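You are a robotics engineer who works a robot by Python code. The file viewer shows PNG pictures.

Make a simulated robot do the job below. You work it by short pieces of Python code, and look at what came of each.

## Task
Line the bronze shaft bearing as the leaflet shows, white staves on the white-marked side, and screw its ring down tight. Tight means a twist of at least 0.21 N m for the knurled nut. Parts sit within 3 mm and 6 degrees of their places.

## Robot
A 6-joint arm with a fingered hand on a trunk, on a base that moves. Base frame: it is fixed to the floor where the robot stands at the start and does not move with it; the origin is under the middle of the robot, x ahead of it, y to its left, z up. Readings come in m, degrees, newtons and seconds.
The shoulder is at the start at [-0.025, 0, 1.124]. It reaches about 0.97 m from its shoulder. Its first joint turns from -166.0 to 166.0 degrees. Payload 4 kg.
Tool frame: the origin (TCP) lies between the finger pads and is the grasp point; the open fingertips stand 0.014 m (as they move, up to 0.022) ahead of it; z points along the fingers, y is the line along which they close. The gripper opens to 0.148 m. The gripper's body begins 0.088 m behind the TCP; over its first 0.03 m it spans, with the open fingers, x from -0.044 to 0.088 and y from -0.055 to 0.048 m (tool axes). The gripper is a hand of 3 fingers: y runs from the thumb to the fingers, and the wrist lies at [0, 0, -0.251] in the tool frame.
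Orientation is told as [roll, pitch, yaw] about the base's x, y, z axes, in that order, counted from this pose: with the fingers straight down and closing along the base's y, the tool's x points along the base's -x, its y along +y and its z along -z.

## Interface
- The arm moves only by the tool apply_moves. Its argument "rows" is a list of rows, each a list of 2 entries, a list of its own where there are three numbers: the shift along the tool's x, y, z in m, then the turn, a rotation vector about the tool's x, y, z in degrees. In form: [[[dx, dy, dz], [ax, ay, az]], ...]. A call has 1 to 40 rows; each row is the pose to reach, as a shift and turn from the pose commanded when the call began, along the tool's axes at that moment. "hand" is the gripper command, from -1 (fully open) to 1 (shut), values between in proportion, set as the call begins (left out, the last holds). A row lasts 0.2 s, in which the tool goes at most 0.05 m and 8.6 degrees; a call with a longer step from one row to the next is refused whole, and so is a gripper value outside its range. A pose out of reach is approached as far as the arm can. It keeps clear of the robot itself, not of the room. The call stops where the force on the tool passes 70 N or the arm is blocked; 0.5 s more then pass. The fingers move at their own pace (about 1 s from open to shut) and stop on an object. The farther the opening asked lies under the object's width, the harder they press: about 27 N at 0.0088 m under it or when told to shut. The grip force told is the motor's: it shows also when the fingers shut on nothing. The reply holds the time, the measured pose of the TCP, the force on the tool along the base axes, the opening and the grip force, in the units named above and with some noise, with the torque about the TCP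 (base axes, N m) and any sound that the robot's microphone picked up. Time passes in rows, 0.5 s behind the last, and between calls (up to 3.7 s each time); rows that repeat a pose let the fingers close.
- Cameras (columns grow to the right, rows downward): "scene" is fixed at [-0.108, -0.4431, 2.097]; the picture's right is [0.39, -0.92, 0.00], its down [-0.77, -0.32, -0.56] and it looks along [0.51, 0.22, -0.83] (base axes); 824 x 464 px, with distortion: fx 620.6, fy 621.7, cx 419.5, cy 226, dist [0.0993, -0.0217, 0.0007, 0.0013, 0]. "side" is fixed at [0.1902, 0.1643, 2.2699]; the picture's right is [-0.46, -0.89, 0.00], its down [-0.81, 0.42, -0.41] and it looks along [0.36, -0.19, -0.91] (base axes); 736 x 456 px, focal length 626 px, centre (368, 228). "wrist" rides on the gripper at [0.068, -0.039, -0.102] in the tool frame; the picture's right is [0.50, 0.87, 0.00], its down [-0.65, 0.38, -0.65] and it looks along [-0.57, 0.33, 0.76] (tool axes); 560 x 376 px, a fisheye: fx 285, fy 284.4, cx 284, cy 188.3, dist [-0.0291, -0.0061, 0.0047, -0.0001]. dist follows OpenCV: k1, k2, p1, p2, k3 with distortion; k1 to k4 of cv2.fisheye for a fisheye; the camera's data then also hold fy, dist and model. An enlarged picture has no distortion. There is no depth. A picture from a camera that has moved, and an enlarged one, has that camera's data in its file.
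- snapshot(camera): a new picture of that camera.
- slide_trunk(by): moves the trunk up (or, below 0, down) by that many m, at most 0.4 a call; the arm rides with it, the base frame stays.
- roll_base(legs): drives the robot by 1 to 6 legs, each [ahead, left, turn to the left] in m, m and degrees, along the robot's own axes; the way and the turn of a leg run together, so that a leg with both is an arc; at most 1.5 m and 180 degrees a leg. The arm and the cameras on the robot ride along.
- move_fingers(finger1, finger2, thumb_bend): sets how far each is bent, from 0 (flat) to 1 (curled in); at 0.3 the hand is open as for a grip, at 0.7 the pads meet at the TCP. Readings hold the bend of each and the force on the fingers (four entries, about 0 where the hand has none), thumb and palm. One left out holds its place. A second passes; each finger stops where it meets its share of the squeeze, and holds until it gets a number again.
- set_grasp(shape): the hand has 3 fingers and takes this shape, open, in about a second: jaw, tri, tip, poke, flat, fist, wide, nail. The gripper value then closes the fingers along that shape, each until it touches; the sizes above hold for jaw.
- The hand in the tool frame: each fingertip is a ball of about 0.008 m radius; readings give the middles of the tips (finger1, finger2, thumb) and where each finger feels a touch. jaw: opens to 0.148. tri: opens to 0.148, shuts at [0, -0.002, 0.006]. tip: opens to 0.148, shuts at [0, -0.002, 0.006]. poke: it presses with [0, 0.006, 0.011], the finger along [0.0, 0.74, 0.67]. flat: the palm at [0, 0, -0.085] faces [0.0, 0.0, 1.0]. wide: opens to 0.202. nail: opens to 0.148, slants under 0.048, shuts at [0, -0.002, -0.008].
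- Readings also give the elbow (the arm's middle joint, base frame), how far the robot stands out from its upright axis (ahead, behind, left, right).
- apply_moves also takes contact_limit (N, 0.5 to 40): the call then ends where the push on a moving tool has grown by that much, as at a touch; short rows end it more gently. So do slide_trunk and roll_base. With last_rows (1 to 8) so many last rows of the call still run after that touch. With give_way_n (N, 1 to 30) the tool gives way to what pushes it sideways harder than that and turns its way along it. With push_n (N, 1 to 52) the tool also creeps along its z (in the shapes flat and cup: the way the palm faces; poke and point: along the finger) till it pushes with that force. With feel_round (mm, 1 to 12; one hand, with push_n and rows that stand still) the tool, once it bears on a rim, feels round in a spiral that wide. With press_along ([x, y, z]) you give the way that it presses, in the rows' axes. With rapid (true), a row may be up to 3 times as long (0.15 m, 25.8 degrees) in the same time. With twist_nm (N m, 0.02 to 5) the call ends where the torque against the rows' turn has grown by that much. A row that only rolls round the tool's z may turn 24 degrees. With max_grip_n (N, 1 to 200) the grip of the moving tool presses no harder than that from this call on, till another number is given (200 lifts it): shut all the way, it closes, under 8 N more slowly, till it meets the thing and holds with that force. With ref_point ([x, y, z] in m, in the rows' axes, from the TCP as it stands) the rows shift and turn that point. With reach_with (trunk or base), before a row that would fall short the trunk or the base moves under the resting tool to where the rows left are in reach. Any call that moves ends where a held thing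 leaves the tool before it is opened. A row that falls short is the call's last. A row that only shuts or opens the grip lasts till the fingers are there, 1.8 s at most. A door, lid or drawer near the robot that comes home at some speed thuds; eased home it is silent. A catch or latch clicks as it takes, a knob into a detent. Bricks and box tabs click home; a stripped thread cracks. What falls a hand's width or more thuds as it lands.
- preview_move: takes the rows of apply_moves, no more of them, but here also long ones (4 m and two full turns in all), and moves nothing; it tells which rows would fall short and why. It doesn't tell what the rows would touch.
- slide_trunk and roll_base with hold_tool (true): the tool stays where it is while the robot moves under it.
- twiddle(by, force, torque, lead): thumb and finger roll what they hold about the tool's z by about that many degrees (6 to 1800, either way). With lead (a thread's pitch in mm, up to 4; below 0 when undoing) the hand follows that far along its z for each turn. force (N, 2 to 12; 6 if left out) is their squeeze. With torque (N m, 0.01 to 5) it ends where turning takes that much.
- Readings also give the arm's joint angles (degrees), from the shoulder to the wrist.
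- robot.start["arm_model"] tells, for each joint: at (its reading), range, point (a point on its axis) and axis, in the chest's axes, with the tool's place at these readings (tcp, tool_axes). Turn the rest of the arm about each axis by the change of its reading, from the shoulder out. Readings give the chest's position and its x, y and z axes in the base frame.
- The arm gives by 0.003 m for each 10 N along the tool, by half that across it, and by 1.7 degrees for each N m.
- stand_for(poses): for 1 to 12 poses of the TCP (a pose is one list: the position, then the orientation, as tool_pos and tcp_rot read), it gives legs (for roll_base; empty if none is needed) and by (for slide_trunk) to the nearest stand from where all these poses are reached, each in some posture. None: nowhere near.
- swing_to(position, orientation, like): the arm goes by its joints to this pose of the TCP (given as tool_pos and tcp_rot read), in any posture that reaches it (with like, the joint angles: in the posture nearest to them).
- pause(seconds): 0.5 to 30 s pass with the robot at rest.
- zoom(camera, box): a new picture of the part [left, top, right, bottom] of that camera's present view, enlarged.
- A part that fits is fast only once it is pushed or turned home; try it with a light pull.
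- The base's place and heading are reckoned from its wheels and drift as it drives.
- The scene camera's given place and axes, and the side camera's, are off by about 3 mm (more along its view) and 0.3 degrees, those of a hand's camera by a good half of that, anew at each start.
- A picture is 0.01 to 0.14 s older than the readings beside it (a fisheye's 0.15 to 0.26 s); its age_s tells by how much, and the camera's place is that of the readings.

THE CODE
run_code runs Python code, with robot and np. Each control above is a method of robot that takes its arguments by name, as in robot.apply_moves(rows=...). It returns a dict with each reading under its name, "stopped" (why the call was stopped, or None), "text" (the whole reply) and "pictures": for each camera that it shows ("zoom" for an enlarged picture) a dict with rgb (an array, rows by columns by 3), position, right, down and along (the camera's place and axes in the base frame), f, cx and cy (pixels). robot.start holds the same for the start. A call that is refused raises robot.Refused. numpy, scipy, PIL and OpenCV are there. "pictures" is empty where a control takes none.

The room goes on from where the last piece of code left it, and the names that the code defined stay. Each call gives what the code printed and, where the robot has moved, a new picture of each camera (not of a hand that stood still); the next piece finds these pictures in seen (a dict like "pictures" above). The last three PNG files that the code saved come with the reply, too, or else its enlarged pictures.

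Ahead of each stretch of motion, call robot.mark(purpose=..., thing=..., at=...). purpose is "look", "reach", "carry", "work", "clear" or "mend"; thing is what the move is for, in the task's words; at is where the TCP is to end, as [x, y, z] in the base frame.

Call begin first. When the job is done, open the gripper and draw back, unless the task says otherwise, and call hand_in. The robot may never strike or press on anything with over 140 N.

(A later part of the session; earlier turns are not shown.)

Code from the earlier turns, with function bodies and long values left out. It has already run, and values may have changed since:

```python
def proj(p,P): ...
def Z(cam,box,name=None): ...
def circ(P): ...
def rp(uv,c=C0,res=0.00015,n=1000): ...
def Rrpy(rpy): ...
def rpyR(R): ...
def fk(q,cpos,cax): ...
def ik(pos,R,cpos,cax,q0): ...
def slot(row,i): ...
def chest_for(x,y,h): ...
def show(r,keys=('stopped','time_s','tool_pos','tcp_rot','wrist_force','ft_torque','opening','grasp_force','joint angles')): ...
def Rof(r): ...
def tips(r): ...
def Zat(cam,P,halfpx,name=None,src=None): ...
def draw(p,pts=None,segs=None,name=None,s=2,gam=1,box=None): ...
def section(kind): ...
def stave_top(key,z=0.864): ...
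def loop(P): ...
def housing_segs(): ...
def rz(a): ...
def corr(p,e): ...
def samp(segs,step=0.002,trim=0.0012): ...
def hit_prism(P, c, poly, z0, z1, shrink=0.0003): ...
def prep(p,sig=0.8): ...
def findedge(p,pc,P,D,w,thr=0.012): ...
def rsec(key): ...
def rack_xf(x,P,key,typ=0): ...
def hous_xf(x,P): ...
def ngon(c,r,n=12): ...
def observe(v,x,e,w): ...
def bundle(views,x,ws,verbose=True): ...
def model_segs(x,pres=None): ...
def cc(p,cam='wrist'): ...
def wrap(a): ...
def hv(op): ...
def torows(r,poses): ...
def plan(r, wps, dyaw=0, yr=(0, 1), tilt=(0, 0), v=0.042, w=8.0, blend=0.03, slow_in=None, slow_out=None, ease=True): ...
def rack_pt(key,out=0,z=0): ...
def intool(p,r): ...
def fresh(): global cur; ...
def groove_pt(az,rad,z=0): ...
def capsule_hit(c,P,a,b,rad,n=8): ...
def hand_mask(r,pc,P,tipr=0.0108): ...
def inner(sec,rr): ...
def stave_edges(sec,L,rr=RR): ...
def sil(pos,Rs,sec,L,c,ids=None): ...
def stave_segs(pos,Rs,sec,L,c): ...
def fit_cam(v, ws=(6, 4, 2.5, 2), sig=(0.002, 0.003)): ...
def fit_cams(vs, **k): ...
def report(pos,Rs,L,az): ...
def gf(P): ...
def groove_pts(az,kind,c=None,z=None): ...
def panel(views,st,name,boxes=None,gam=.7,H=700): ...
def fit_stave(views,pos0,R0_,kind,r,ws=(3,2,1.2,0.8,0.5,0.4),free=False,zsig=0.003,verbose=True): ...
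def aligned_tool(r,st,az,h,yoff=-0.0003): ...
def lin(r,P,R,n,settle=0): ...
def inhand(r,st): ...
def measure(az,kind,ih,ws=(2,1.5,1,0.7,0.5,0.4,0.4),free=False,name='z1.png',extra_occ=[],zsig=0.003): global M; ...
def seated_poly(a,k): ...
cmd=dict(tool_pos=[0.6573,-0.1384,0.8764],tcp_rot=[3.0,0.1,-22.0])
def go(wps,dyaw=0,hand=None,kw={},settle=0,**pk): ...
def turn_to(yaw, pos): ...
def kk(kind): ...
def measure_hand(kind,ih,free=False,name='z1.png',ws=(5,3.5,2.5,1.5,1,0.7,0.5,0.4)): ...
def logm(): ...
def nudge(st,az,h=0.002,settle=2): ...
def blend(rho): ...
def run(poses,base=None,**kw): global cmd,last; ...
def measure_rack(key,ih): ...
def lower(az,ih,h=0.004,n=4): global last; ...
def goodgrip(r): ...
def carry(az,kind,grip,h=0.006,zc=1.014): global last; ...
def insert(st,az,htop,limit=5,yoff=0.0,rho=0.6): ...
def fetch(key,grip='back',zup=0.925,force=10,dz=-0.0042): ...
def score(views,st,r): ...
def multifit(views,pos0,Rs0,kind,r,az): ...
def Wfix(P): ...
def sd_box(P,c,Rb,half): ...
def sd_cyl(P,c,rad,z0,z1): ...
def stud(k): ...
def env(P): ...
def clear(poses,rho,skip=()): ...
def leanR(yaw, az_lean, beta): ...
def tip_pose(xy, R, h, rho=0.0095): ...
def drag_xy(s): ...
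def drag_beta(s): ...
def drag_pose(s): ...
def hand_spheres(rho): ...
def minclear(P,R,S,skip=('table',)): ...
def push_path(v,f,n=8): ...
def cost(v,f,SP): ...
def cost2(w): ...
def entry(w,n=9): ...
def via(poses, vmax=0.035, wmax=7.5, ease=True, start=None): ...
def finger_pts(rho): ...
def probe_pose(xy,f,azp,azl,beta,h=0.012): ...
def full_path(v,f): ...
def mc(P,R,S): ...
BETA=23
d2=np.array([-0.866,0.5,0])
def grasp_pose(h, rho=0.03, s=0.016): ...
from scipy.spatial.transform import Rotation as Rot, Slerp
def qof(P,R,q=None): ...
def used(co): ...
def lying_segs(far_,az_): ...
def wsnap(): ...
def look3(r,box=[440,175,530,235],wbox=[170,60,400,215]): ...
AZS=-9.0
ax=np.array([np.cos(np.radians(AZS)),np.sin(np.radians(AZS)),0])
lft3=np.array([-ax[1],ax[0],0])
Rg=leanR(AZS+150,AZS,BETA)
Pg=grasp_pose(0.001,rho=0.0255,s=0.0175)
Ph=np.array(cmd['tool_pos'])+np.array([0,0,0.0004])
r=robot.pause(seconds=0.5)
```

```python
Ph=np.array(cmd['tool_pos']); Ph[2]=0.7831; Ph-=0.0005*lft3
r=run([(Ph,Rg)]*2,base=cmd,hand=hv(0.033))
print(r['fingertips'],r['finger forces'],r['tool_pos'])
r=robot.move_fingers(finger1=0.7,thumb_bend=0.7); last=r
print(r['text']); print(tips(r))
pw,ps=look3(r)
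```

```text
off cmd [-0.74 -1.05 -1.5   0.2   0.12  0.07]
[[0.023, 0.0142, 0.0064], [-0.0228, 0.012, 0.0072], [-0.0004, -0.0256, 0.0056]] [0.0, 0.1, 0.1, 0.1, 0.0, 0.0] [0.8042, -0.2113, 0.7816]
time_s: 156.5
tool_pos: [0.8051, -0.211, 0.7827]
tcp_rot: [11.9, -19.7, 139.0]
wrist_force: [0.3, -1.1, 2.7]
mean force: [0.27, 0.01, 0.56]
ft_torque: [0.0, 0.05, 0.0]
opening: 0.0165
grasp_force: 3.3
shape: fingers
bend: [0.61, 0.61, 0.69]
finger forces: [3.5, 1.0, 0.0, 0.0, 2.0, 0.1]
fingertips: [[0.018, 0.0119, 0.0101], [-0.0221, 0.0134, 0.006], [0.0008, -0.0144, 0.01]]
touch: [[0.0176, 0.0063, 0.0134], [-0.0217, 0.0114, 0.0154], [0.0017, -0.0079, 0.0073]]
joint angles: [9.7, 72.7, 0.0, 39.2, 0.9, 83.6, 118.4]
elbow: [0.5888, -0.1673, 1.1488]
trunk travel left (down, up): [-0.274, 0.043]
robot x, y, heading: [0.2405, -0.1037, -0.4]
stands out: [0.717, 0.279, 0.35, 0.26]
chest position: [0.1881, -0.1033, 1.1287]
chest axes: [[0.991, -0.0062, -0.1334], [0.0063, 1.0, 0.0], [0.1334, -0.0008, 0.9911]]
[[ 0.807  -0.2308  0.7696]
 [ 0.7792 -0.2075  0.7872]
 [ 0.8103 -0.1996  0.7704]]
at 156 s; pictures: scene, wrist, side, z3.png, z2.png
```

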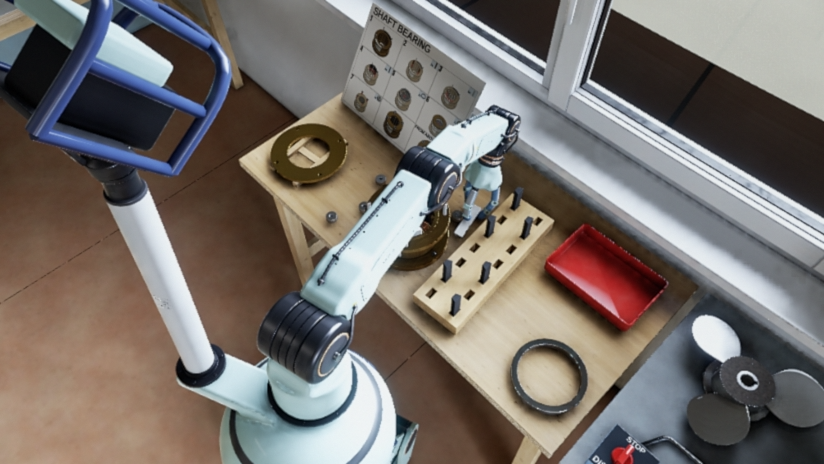

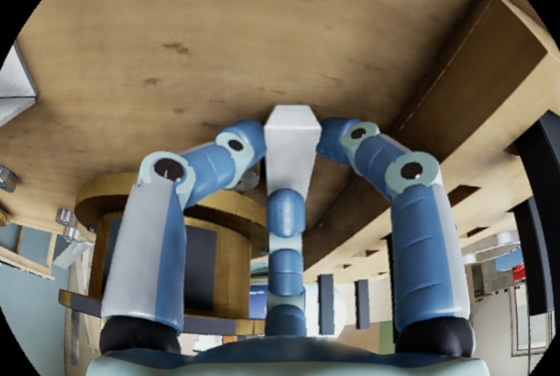

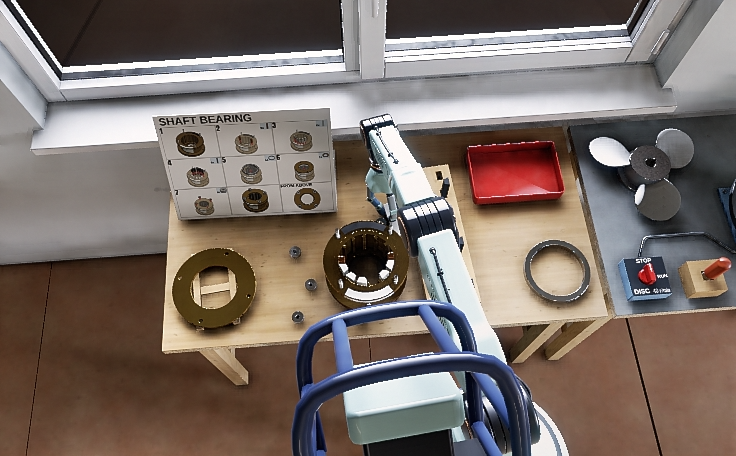

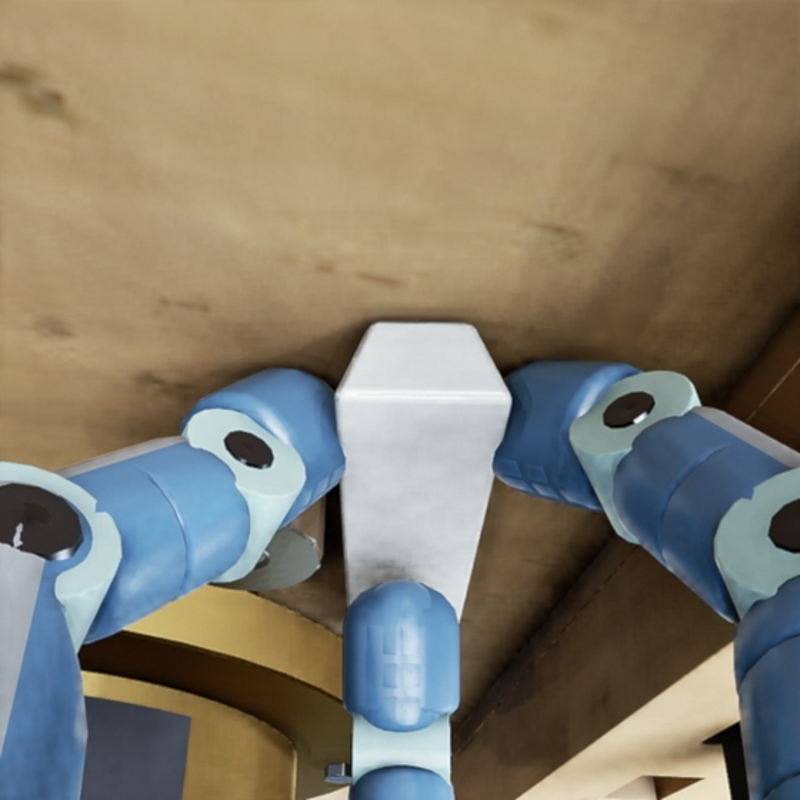

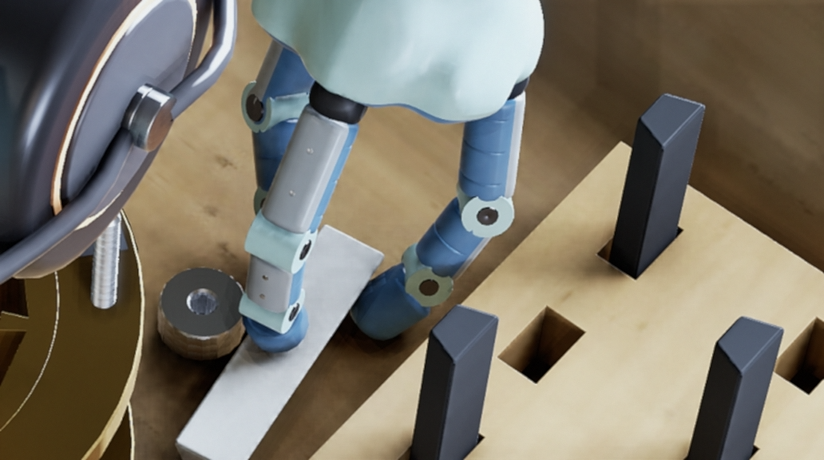

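```python
Pb=np.array(cmd['tool_pos']); LP=0.081; ph0=2.8
def arcP(ph): 
    return Pb+LP*((np.cos(np.radians(ph))-np.cos(np.radians(ph0)))*ax+np.array([0,0,np.sin(np.radians(ph))-np.sin(np.radians(ph0))]))
r=run([(arcP(p_),Rg) for p_ in (4,6,9,12,15,18,21,23,24)],base=cmd)
print(r['text']); print(tips(r))
pw,ps=look3(r)
```

```text
STOPPED stopped in row 7: the held thing left the tool; the commanded pose is now the measured one
off cmd [ 0.75 -1.13  0.27 -0.27  0.   -0.03]
time_s: 158.3
tool_pos: [0.8022, -0.211, 0.8027]
tcp_rot: [12.2, -19.6, 138.8]
wrist_force: [0.1, 0.0, 0.1]
ft_torque: [-0.01, 0.03, 0.0]
opening: 0.0092
grasp_force: 0.6
shape: fingers
bend: [0.63, 0.62, 0.7]
finger forces: [0.4, 0.5, 0.0, 0.0, 0.4, 0.1]
fingertips: [[0.0161, 0.0091, 0.0087], [-0.022, 0.0109, 0.0054], [-0.0002, -0.0088, 0.0059]]
touch: [[0.0168, 0.0119, -0.0033], [-0.0185, 0.0131, 0.0141], -]
joint angles: [9.6, 69.3, 0.0, 43.1, 0.6, 82.9, 118.7]
elbow: [0.5844, -0.1665, 1.1738]
joints allow a turn about the tool's z of: [50.0, -290.0]
trunk travel left (down, up): [-0.274, 0.043]
robot x, y, heading: [0.2405, -0.1038, -0.4]
stands out: [0.714, 0.279, 0.35, 0.26]
chest position: [0.1883, -0.1033, 1.1287]
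chest axes: [[0.991, -0.0062, -0.1336], [0.0062, 1.0, 0.0], [0.1336, -0.0009, 0.991]]
stopped in row 7: the held thing left the tool; the commanded pose is now the measured one
[[ 0.8049 -0.2276  0.7911]
 [ 0.7781 -0.2056  0.8073]
 [ 0.805  -0.2037  0.7956]]
at 158 s; pictures: scene, wrist, side, z3.png, z2.png
```

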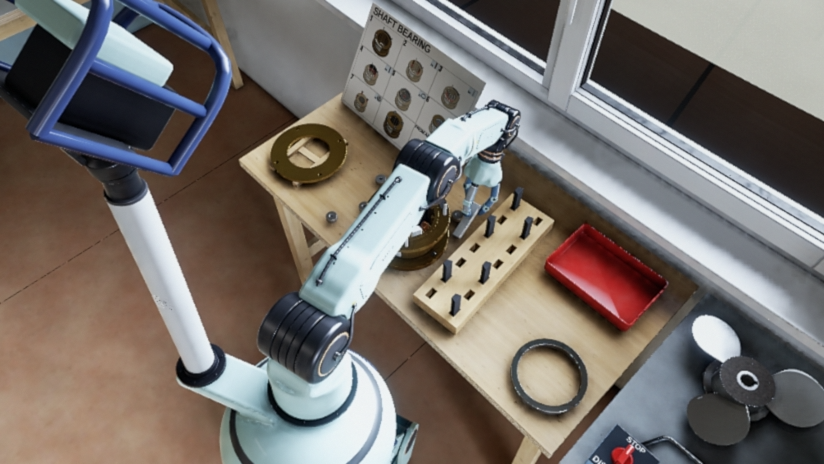

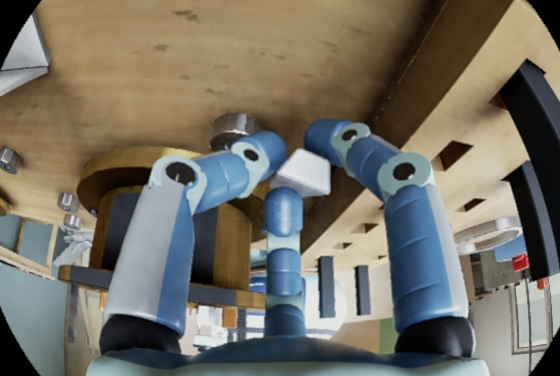

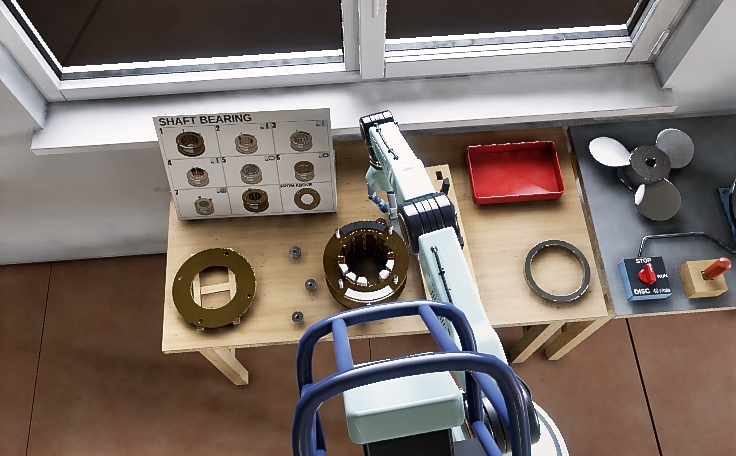

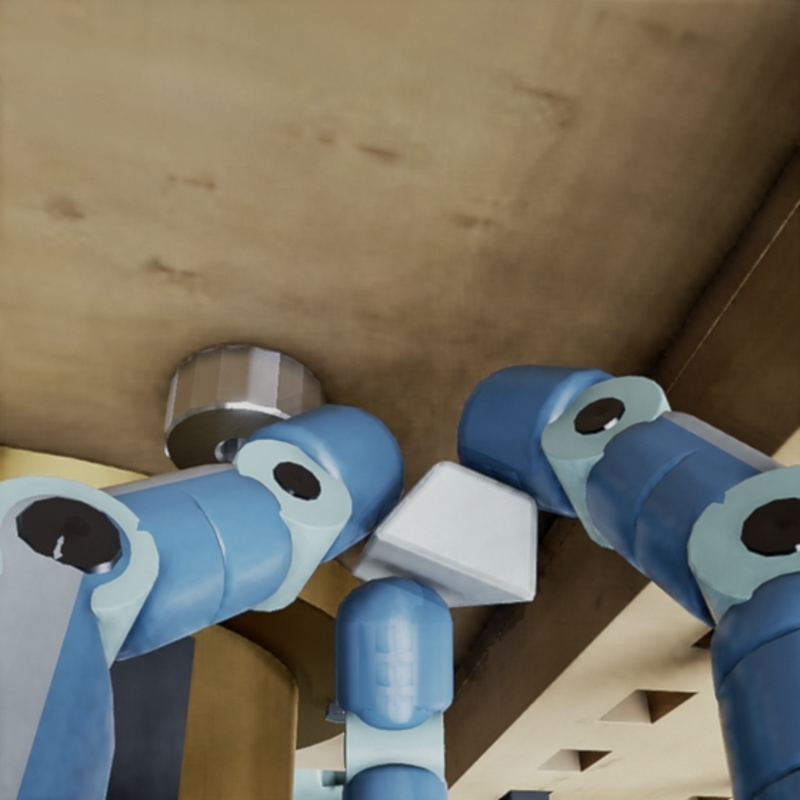

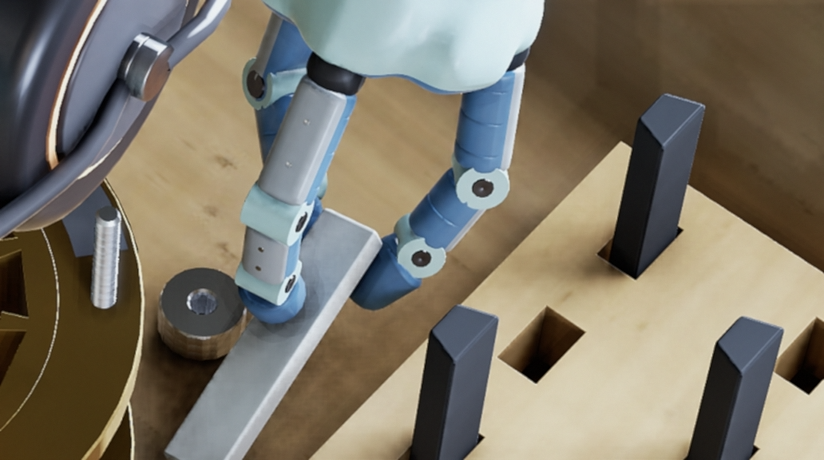

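```python
r=robot.move_fingers(thumb_bend=0.665); last=r
print(r['text']); print(tips(r))
pw,ps=look3(r)
```

```text
time_s: 159.5
tool_pos: [0.802, -0.2109, 0.8024]
tcp_rot: [12.2, -19.6, 138.9]
wrist_force: [-1.0, 0.3, 0.5]
mean force: [-0.03, 0.21, 0.2]
ft_torque: [0.0, 0.03, -0.06]
opening: 0.0107
grasp_force: 0.6
shape: fingers
bend: [0.64, 0.62, 0.66]
finger forces: [0.4, 0.4, 0.1, 0.1, 0.0, 0.0]
fingertips: [[0.0143, 0.0063, 0.0098], [-0.022, 0.0109, 0.0054], [0.0001, -0.015, 0.006]]
touch: [[0.0119, 0.0074, -0.0002], [-0.0185, 0.0137, 0.0144], -]
joint angles: [9.6, 69.4, 0.0, 43.1, 0.6, 82.9, 118.7]
elbow: [0.5844, -0.1665, 1.1738]
trunk travel left (down, up): [-0.274, 0.043]
robot x, y, heading: [0.2405, -0.1037, -0.4]
stands out: [0.714, 0.279, 0.35, 0.26]
chest position: [0.1882, -0.1033, 1.1287]
chest axes: [[0.991, -0.0062, -0.1335], [0.0062, 1.0, 0.0], [0.1335, -0.0008, 0.9911]]
[[ 0.8047 -0.2241  0.7898]
 [ 0.7779 -0.2055  0.807 ]
 [ 0.8086 -0.1989  0.7939]]
at 160 s; pictures: scene, wrist, side, z3.png, z2.png
```

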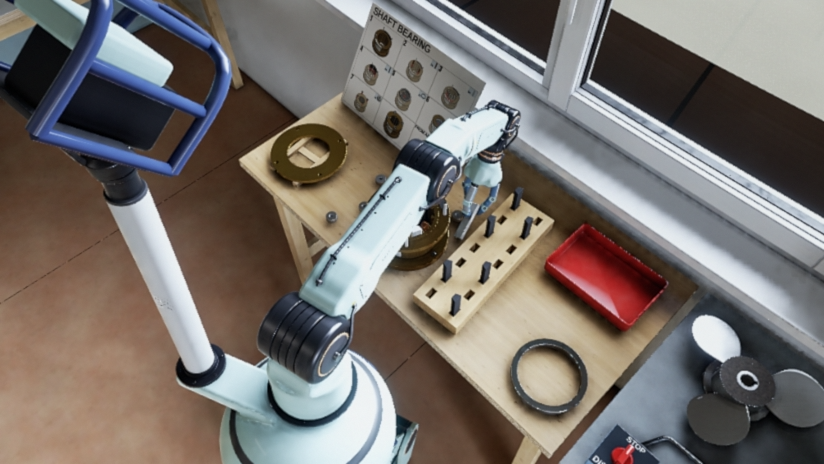

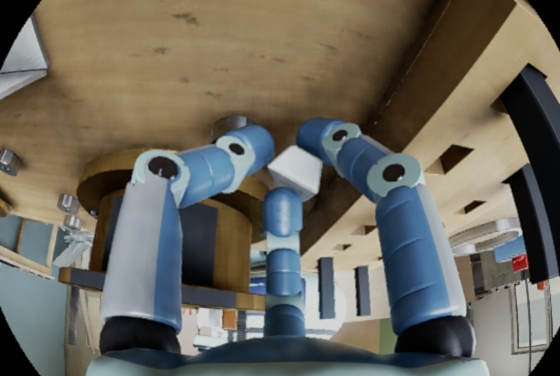

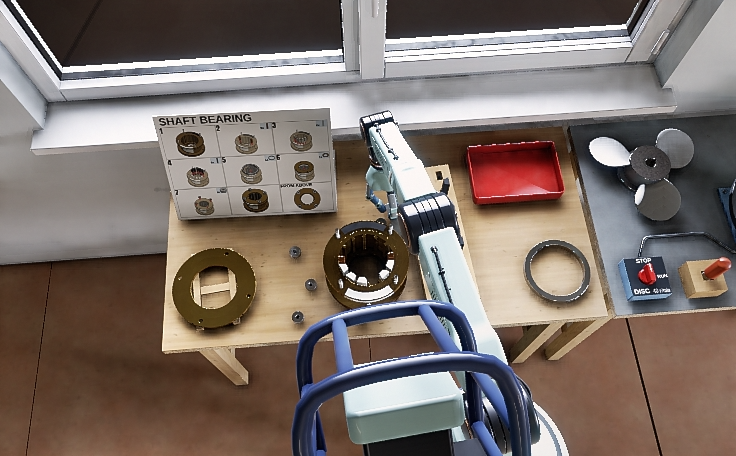

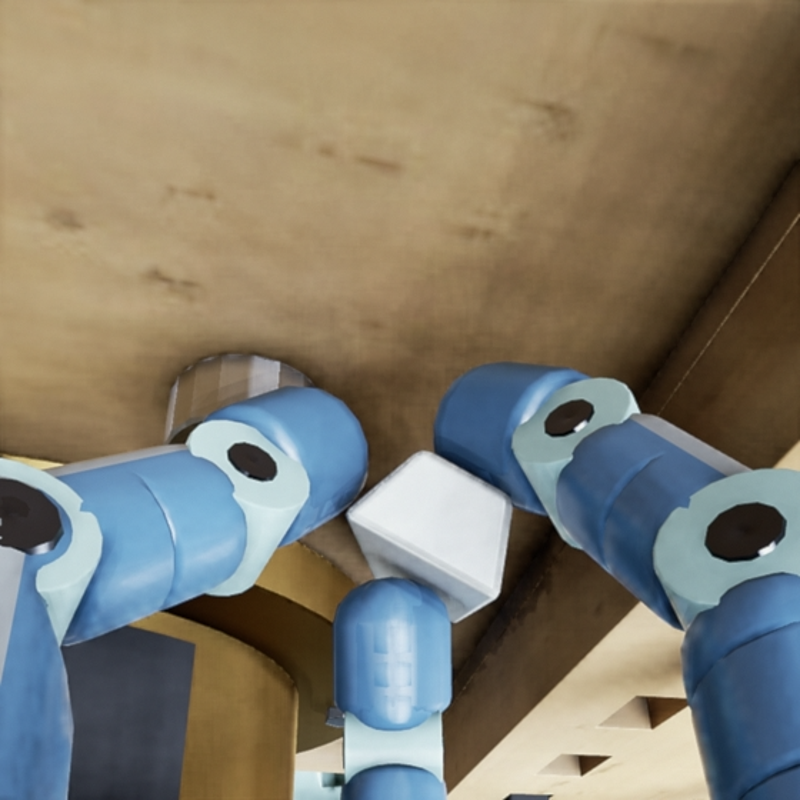

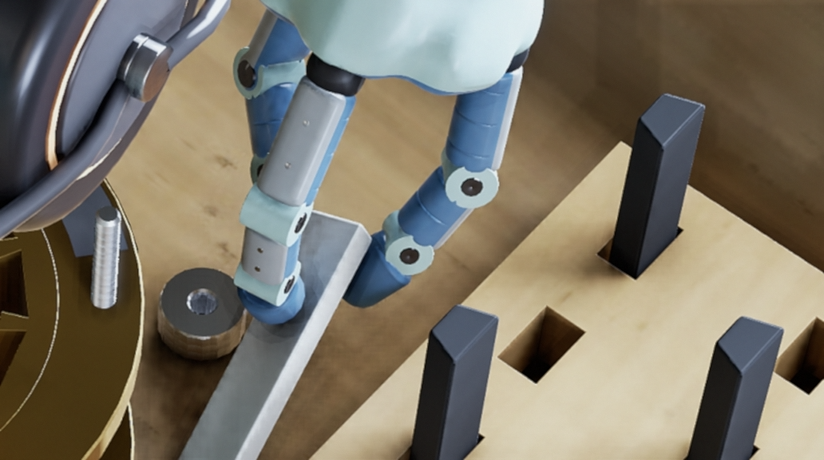

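```python
r=robot.move_fingers(finger1=0.63); last=r
print(r['bend'],r['finger forces'],r['fingertips'],r.get('touch'))
pw,ps=look3(r)
```

```text
[0.63, 0.62, 0.66] [0.1, 0.0, 0.1, 0.0, 0.2, 0.0] [[0.016, 0.007, 0.0106], [-0.0205, 0.0107, 0.005], [0.0001, -0.015, 0.006]] None
at 160 s; pictures: scene, wrist, side, z3.png, z2.png
```

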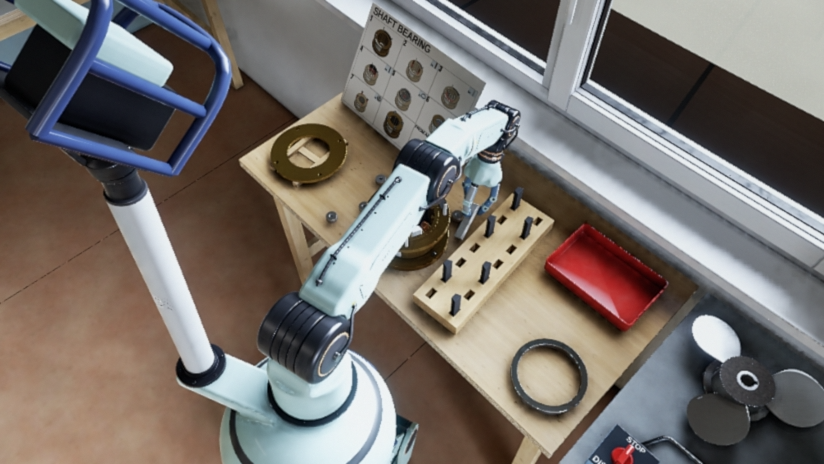

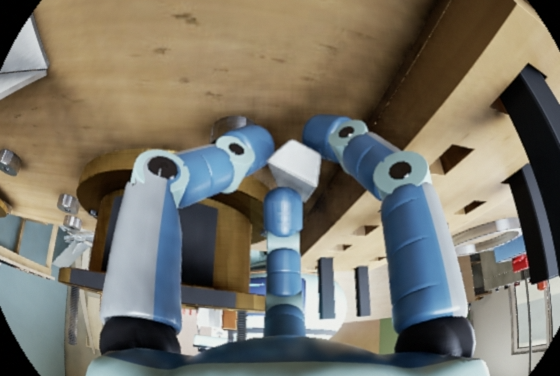

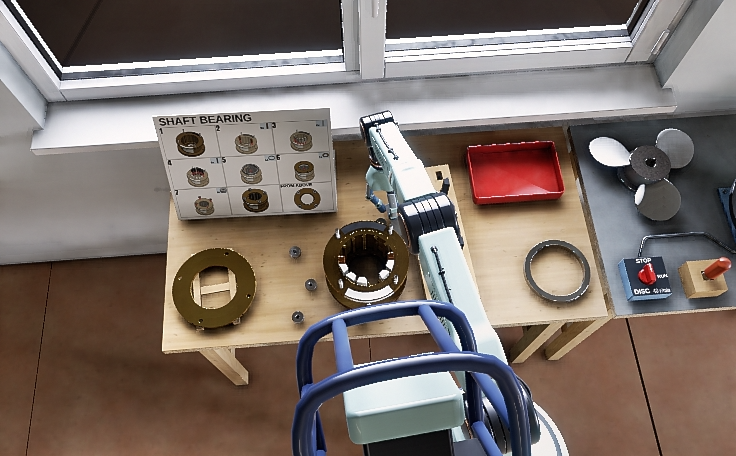

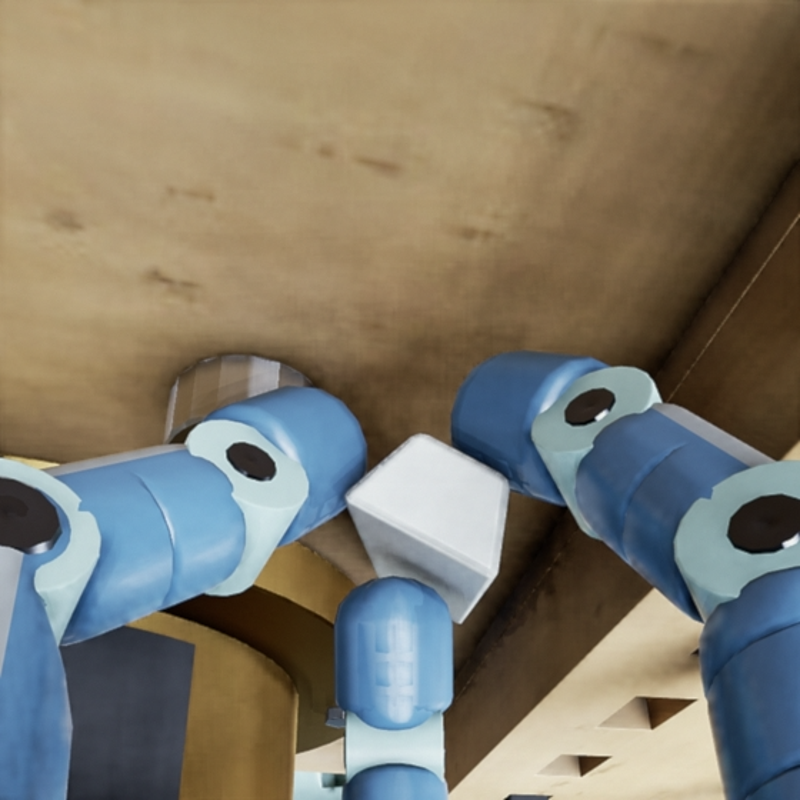

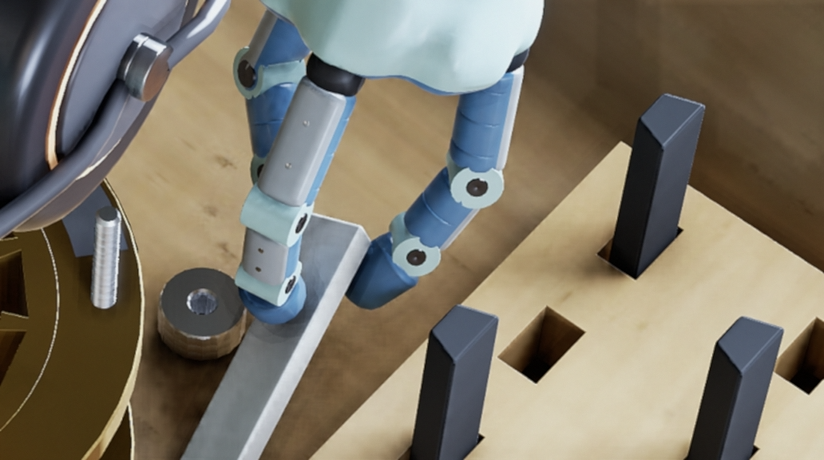

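```python
r=robot.move_fingers(thumb_bend=0.695); last=r
print(r['bend'],r['finger forces'],r['fingertips'],r.get('touch'))
pw,ps=look3(r,box=[430,185,520,245])
```

```text
[0.63, 0.62, 0.69] [0.2, 0.2, 0.0, 0.1, 0.2, 0.1] [[0.016, 0.007, 0.0106], [-0.0205, 0.0107, 0.005], [-0.0006, -0.0098, 0.0062]] None
at 161 s; pictures: scene, wrist, side, z3.png, z2.png
```

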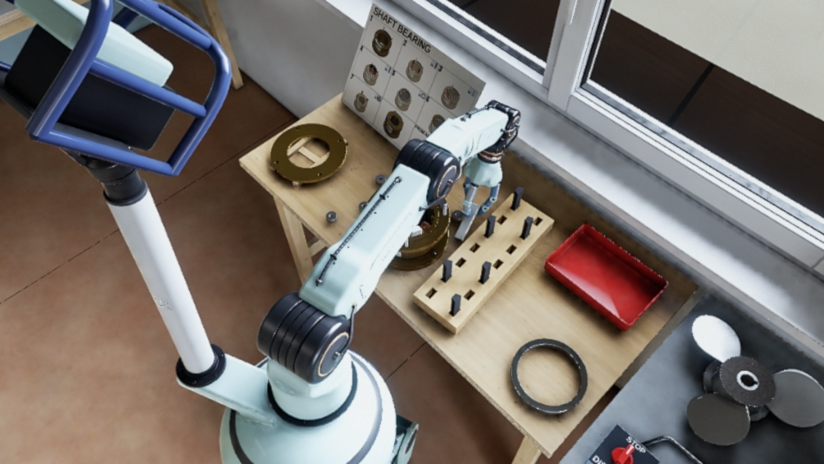

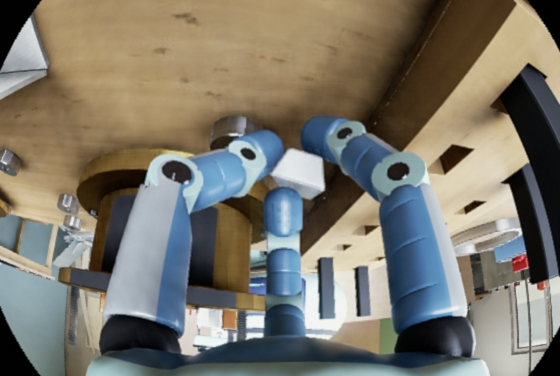

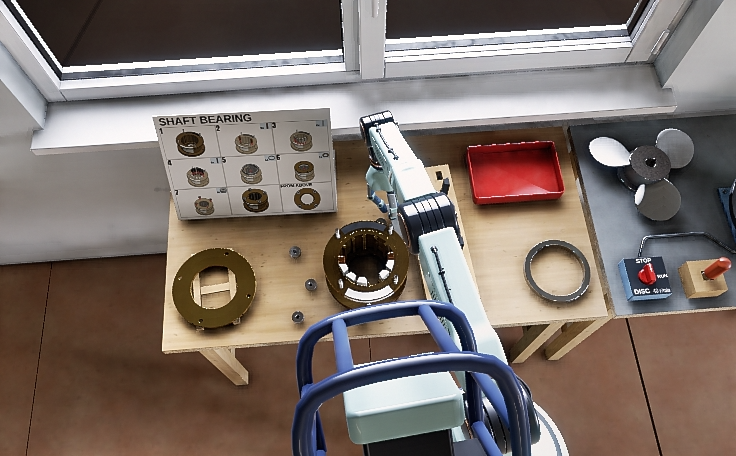

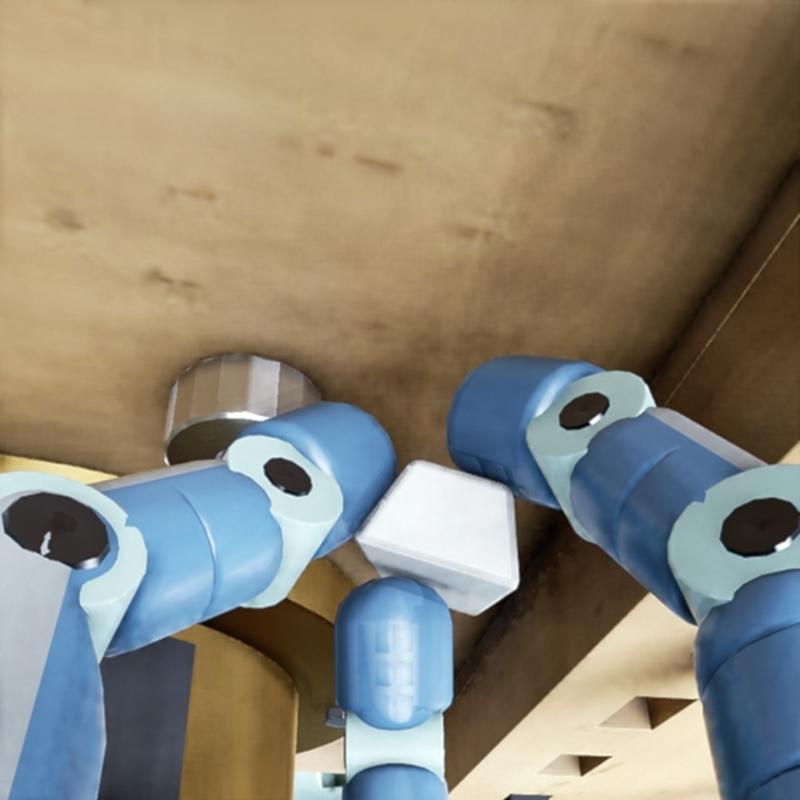

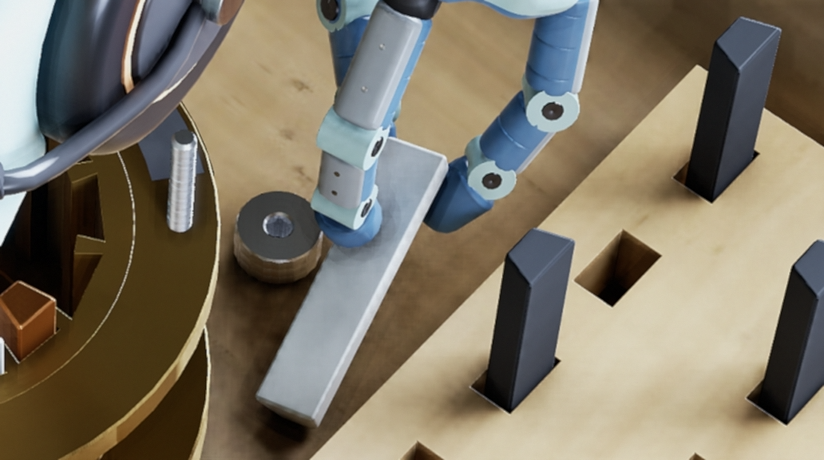

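```python
r=robot.move_fingers(finger1=0.597); last=r
print(r['bend'],r['finger forces'],r['fingertips'],r.get('touch'))
pw,ps=look3(r,box=[430,185,520,245])
```

```text
[0.58, 0.62, 0.69] [0.1, 0.0, 0.0, 0.0, 0.0, 0.0] [[0.0243, 0.0135, 0.0087], [-0.0205, 0.0107, 0.005], [-0.0006, -0.0098, 0.0062]] None
at 163 s; pictures: scene, wrist, side, z3.png, z2.png
```

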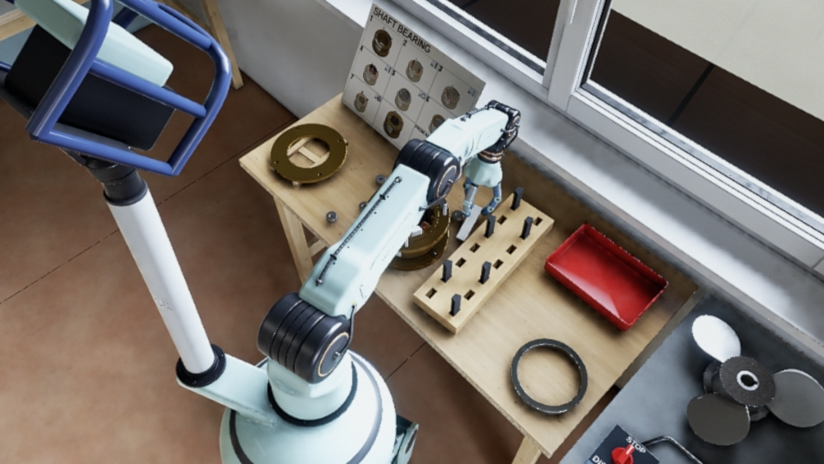

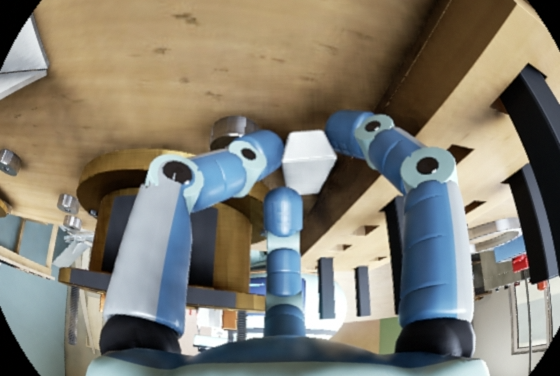

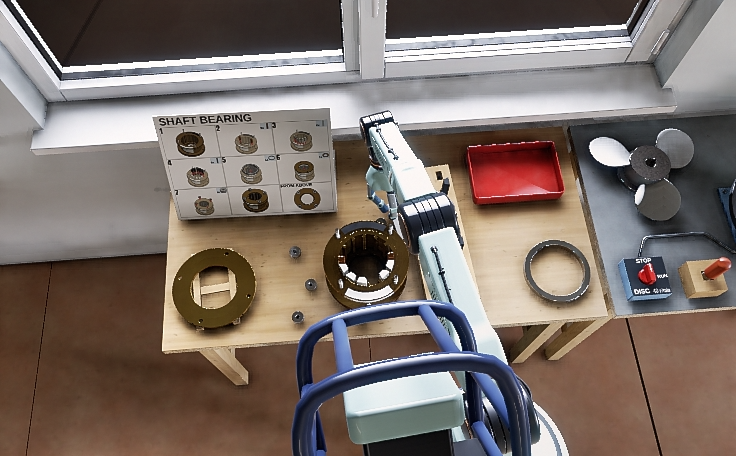

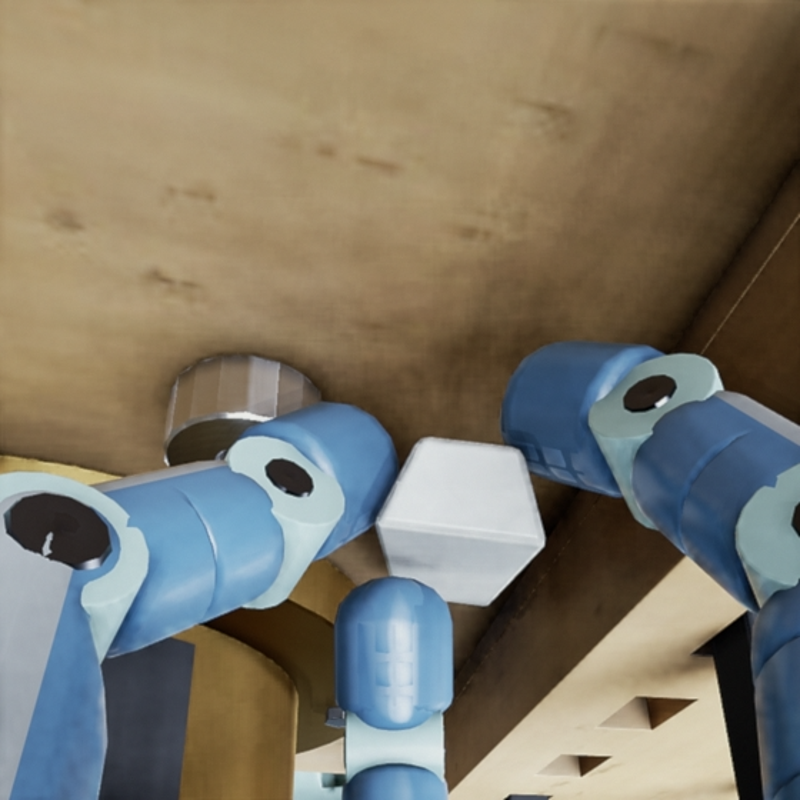

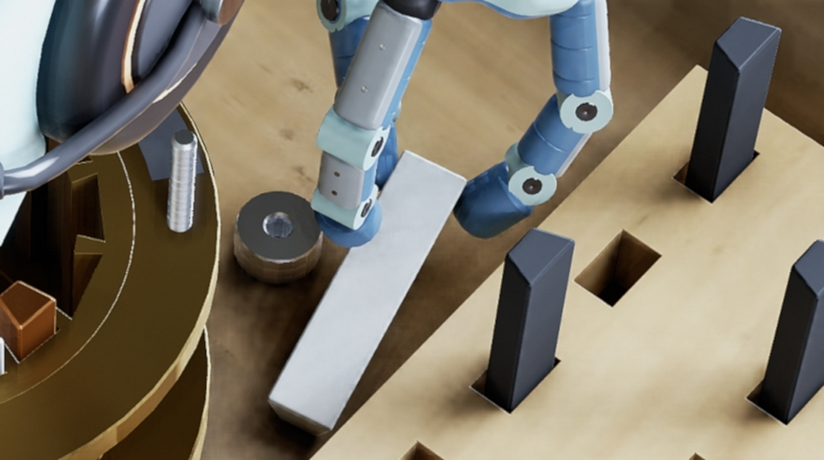

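```python
from scipy.optimize import least_squares
def fit_pts(obs,x0):
    # stave frame: origin at middle of the back's held end, x left, y out of the back, z toward the held end
    def pose(x): return x[:3],Rot.from_rotvec(x[3:]).as_matrix()@x0[1]
    def res(x):
        p,R=pose(x); out=[]
        for c,uv,L,w in obs: out+=list(w*(np.ravel(proj(c,p+R@np.array(L)))-np.array(uv)))
        return np.array(out)
    s=least_squares(res,np.r_[x0[0],0,0,0]); return pose(s.x),res(s.x)
c2=cc(ps,'scene');c3=cc(pw,'wrist');k_=pw['rgb'].shape[1]/800
hw=0.0117
obs=[(c2,(406,152),(hw,0,0),1),(c2,(466,180),(-hw,0,0),1),(c2,(269,398),(hw,0,-0.099),1),(c2,(331,430),(-hw,0,-0.099),1),
 (c3,(379*k_,520*k_),(hw,0,0),1),(c3,(545*k_,542*k_),(-hw,0,0),1),(c3,(421*k_,437*k_),(0.007,-0.0137,0),1),(c3,(520*k_,447*k_),(-0.007,-0.0137,0),1),(c3,(487*k_,604*k_),(-hw,0,-0.099),1)]
Rs_=np.c_[lft3,[0,0,1],ax]; print(np.linalg.det(Rs_))
(ps_,Rs_),rs=fit_pts(obs,(np.array([0.82,-0.22,0.8]),Rs_))
print(ps_,Rs_,np.round(rs,1))
def rep(ps_,Rs_,r):
    a=Rs_[:,2]; print('az',np.degrees(np.arctan2(a[1],a[0])),'elev',np.degrees(np.arcsin(a[2])),'roll',np.degrees(np.arcsin(Rs_[2,0])),'near bottom',ps_+Rs_@np.array([0,-0.0137,-0.1]))
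    print('tips in stave frame (left, above back, from end)',np.round(1000*(tips(r)-ps_)@Rs_,1))
rep(ps_,Rs_,last)
```

```text
1.0000000000000002
[ 0.8078 -0.2208  0.8054] [[ 0.1455 -0.3126  0.9387]
 [ 0.9845  0.1393 -0.1062]
 [-0.0976  0.9396  0.328 ]] [-9.2 -6.6 -7.  -9.2 -5.7  5.4 -5.4  0.5  3.4  4.1  4.2 -2.2  2.9 -2.2  2.7 -4.2  6.6  0.8]
az -6.4570579312347265 elev 19.148680192858514 roll -5.5989776322553775 near bottom [ 0.7182 -0.2121  0.7598]
tips in stave frame (left, above back, from end) [[-13.3 -17.7  -3.7]
 [ 10.   12.2 -27.9]
 [ 18.7  -6.4  -8. ]]
at 163 s; pictures: none, as the robot has not moved
```

```python
pz=Z('side',[370,195,420,245],'z1.png')
ps=Z('scene',[455,195,505,225],'z2.png')
pw=robot.zoom(camera='wrist',box=[250,105,370,215])['pictures']['zoom']
def st_segs(p,R,L=0.1):
    sec=section('w'); E=[p+R@np.array([s[0],s[1],0]) for s in sec]; N=[e-L*R[:,2] for e in E]
    return [(E[i],E[(i+1)%4]) for i in range(4)]+[(E[i],N[i]) for i in range(4)]+[(N[i],N[(i+1)%4]) for i in range(4)]
draw(cc(pw,'wrist'),pts=tips(last),segs=st_segs(ps_,Rs_),name='z3.png',s=1.6)
draw(cc(ps,'scene'),pts=tips(last),segs=st_segs(ps_,Rs_),name='z2.png',s=1)
draw(cc(pz,'side'),pts=tips(last),segs=st_segs(ps_,Rs_),name='z1.png',s=1)
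print(pw['position'],last['tool_pos'],cmd)
```

```text
[ 0.9114 -0.228   0.8645] [0.802, -0.2109, 0.8024] {'tool_pos': array([ 0.8022, -0.211 ,  0.8027]), 'tcp_rot': array([ 12.2, -19.6, 138.8])}
at 163 s; pictures: z3.png, z2.png, z1.png
```

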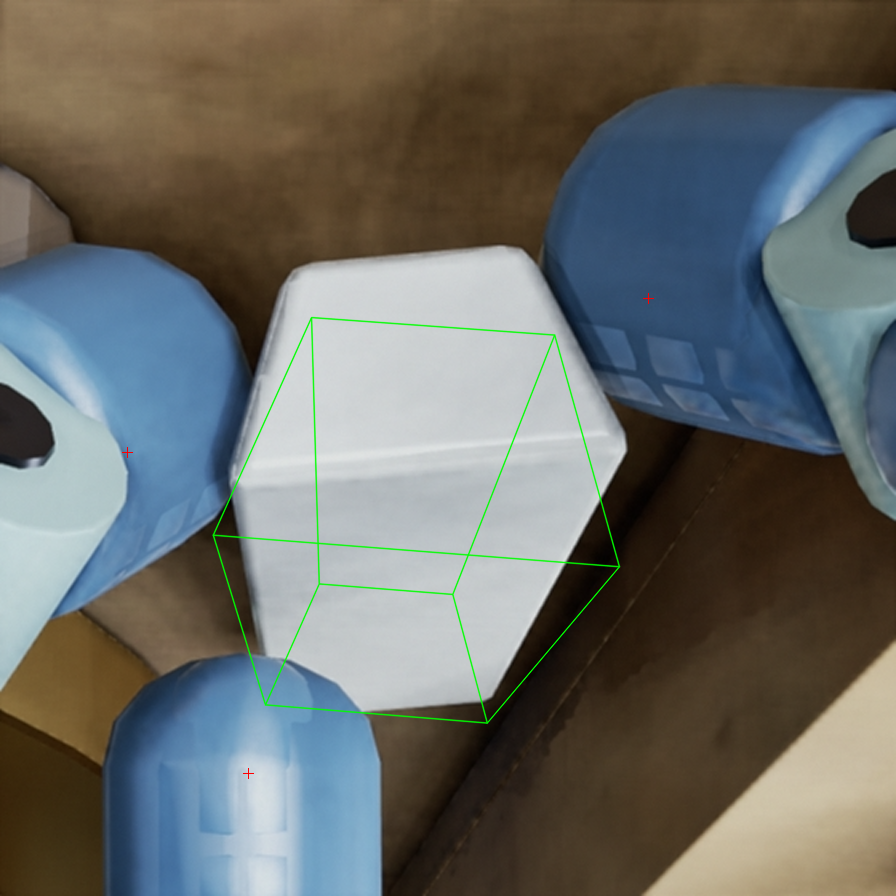

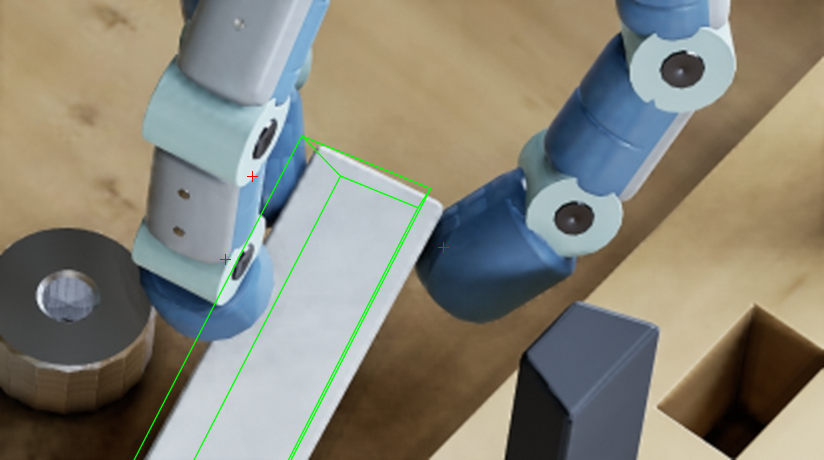

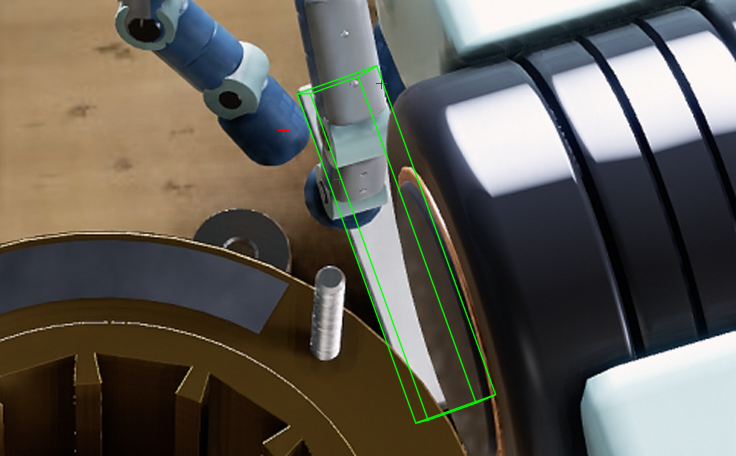

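```python
c2b=cc(ps,'scene');c3=cc(pw,'wrist');c1=cc(pz,'side');k_=1/1.6
obs=[(c2b,(318,146),(hw,0,0),0.6),(c2b,(444,205),(-hw,0,0),0.6),(c2,(269,398),(hw,0,-0.099),1),(c2,(331,430),(-hw,0,-0.099),1),(c1,(302,88),(hw,0,0),1),
 (c3,(230*k_,478*k_),(hw,0,0),0.5),(c3,(627*k_,440*k_),(-hw,0,0),0.5),(c3,(291*k_,268*k_),(0.007,-0.0137,0),0.5),(c3,(522*k_,246*k_),(-0.007,-0.0137,0),0.5),(c3,(493*k_,699*k_),(-hw,0,-0.099),0.5)]
(ps_,Rs_),rs=fit_pts(obs,(ps_,Rs_))
print(ps_,np.round(rs,1)); rep(ps_,Rs_,last)
```

```text
[ 0.8101 -0.2224  0.801 ] [-2.1 -3.3 -2.2 -2.5 -2.   1.8 -0.5  1.1 -1.7  2.3  3.3  3.   1.7  0.7  0.7 -2.   0.3 -3.6  0.6  1.3]
az -6.5738767327036065 elev 16.032637872483264 roll 5.1375816250323645 near bottom [ 0.7185 -0.2106  0.7603]
tips in stave frame (left, above back, from end) [[-14.7 -10.1  -3.9]
 [ 13.8  13.3 -29.6]
 [ 18.8  -5.5  -8.7]]
at 163 s; pictures: none, as the robot has not moved
```

```python
AZS=-6.6
ax=np.array([np.cos(np.radians(AZS)),np.sin(np.radians(AZS)),0]); lft3=np.array([-ax[1],ax[0],0])
Rg=leanR(AZS+150,AZS,BETA)
piv=ps_+Rs_@np.array([0,-0.0137,-0.1])
Pc_=np.array(cmd['tool_pos']); dv=Pc_-piv; u0=dv@ax; w0=dv[2]; l0=dv@lft3; print(u0,w0,l0)
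def arcT(dph,lat=0.0,extra=0.0):
    # the side-tip axis turns about the pivot; TCP keeps its offset from that axis
    off=-Rg@(-0.5*0.0175*d2+np.array([0,0,0.006])); a=u0-off@ax; b=w0-off[2]
    c,s=np.cos(np.radians(dph)),np.sin(np.radians(dph))
    return piv+(a*c-b*s-extra)*ax+np.array([0,0,a*s+b*c])+off+lat*lft3
print(arcT(0,l0),arcT(7,0.001,0.002))
Rc_=Rof(cmd); sl=Slerp([0,1],Rot.from_matrix([Rc_,Rg]))
PP=[(arcT(7*t,l0*(1-t)+0.0005*t,0.002*t),sl(t).as_matrix()) for t in (0.2,0.5,0.8,1.0)]
print(clear(PP,0.028))
r=run(PP,base=cmd)
print(r['stopped'],r['finger forces'],r['tool_pos'])
pw,ps=look3(r,box=[430,180,520,240])
```

```text
0.083220631252671 0.04244158529811848 0.009227867287304395
[ 0.8022 -0.211   0.8027] [ 0.7946 -0.2184  0.8133]
{'rack': (8.3, 3, 'link'), 'racked': (22.0, 3, 'link'), 'nut': (17.5, 0, 'tip'), 'table': (25.1, 0, 'tip')}
off cmd [-0.5  -0.41 -1.59  0.2   0.12 -0.03]
None [1.0, 0.0, 0.0, 0.0, 1.1, 0.1] [0.794, -0.2193, 0.8117]
at 164 s; pictures: scene, wrist, side, z3.png, z2.png
```

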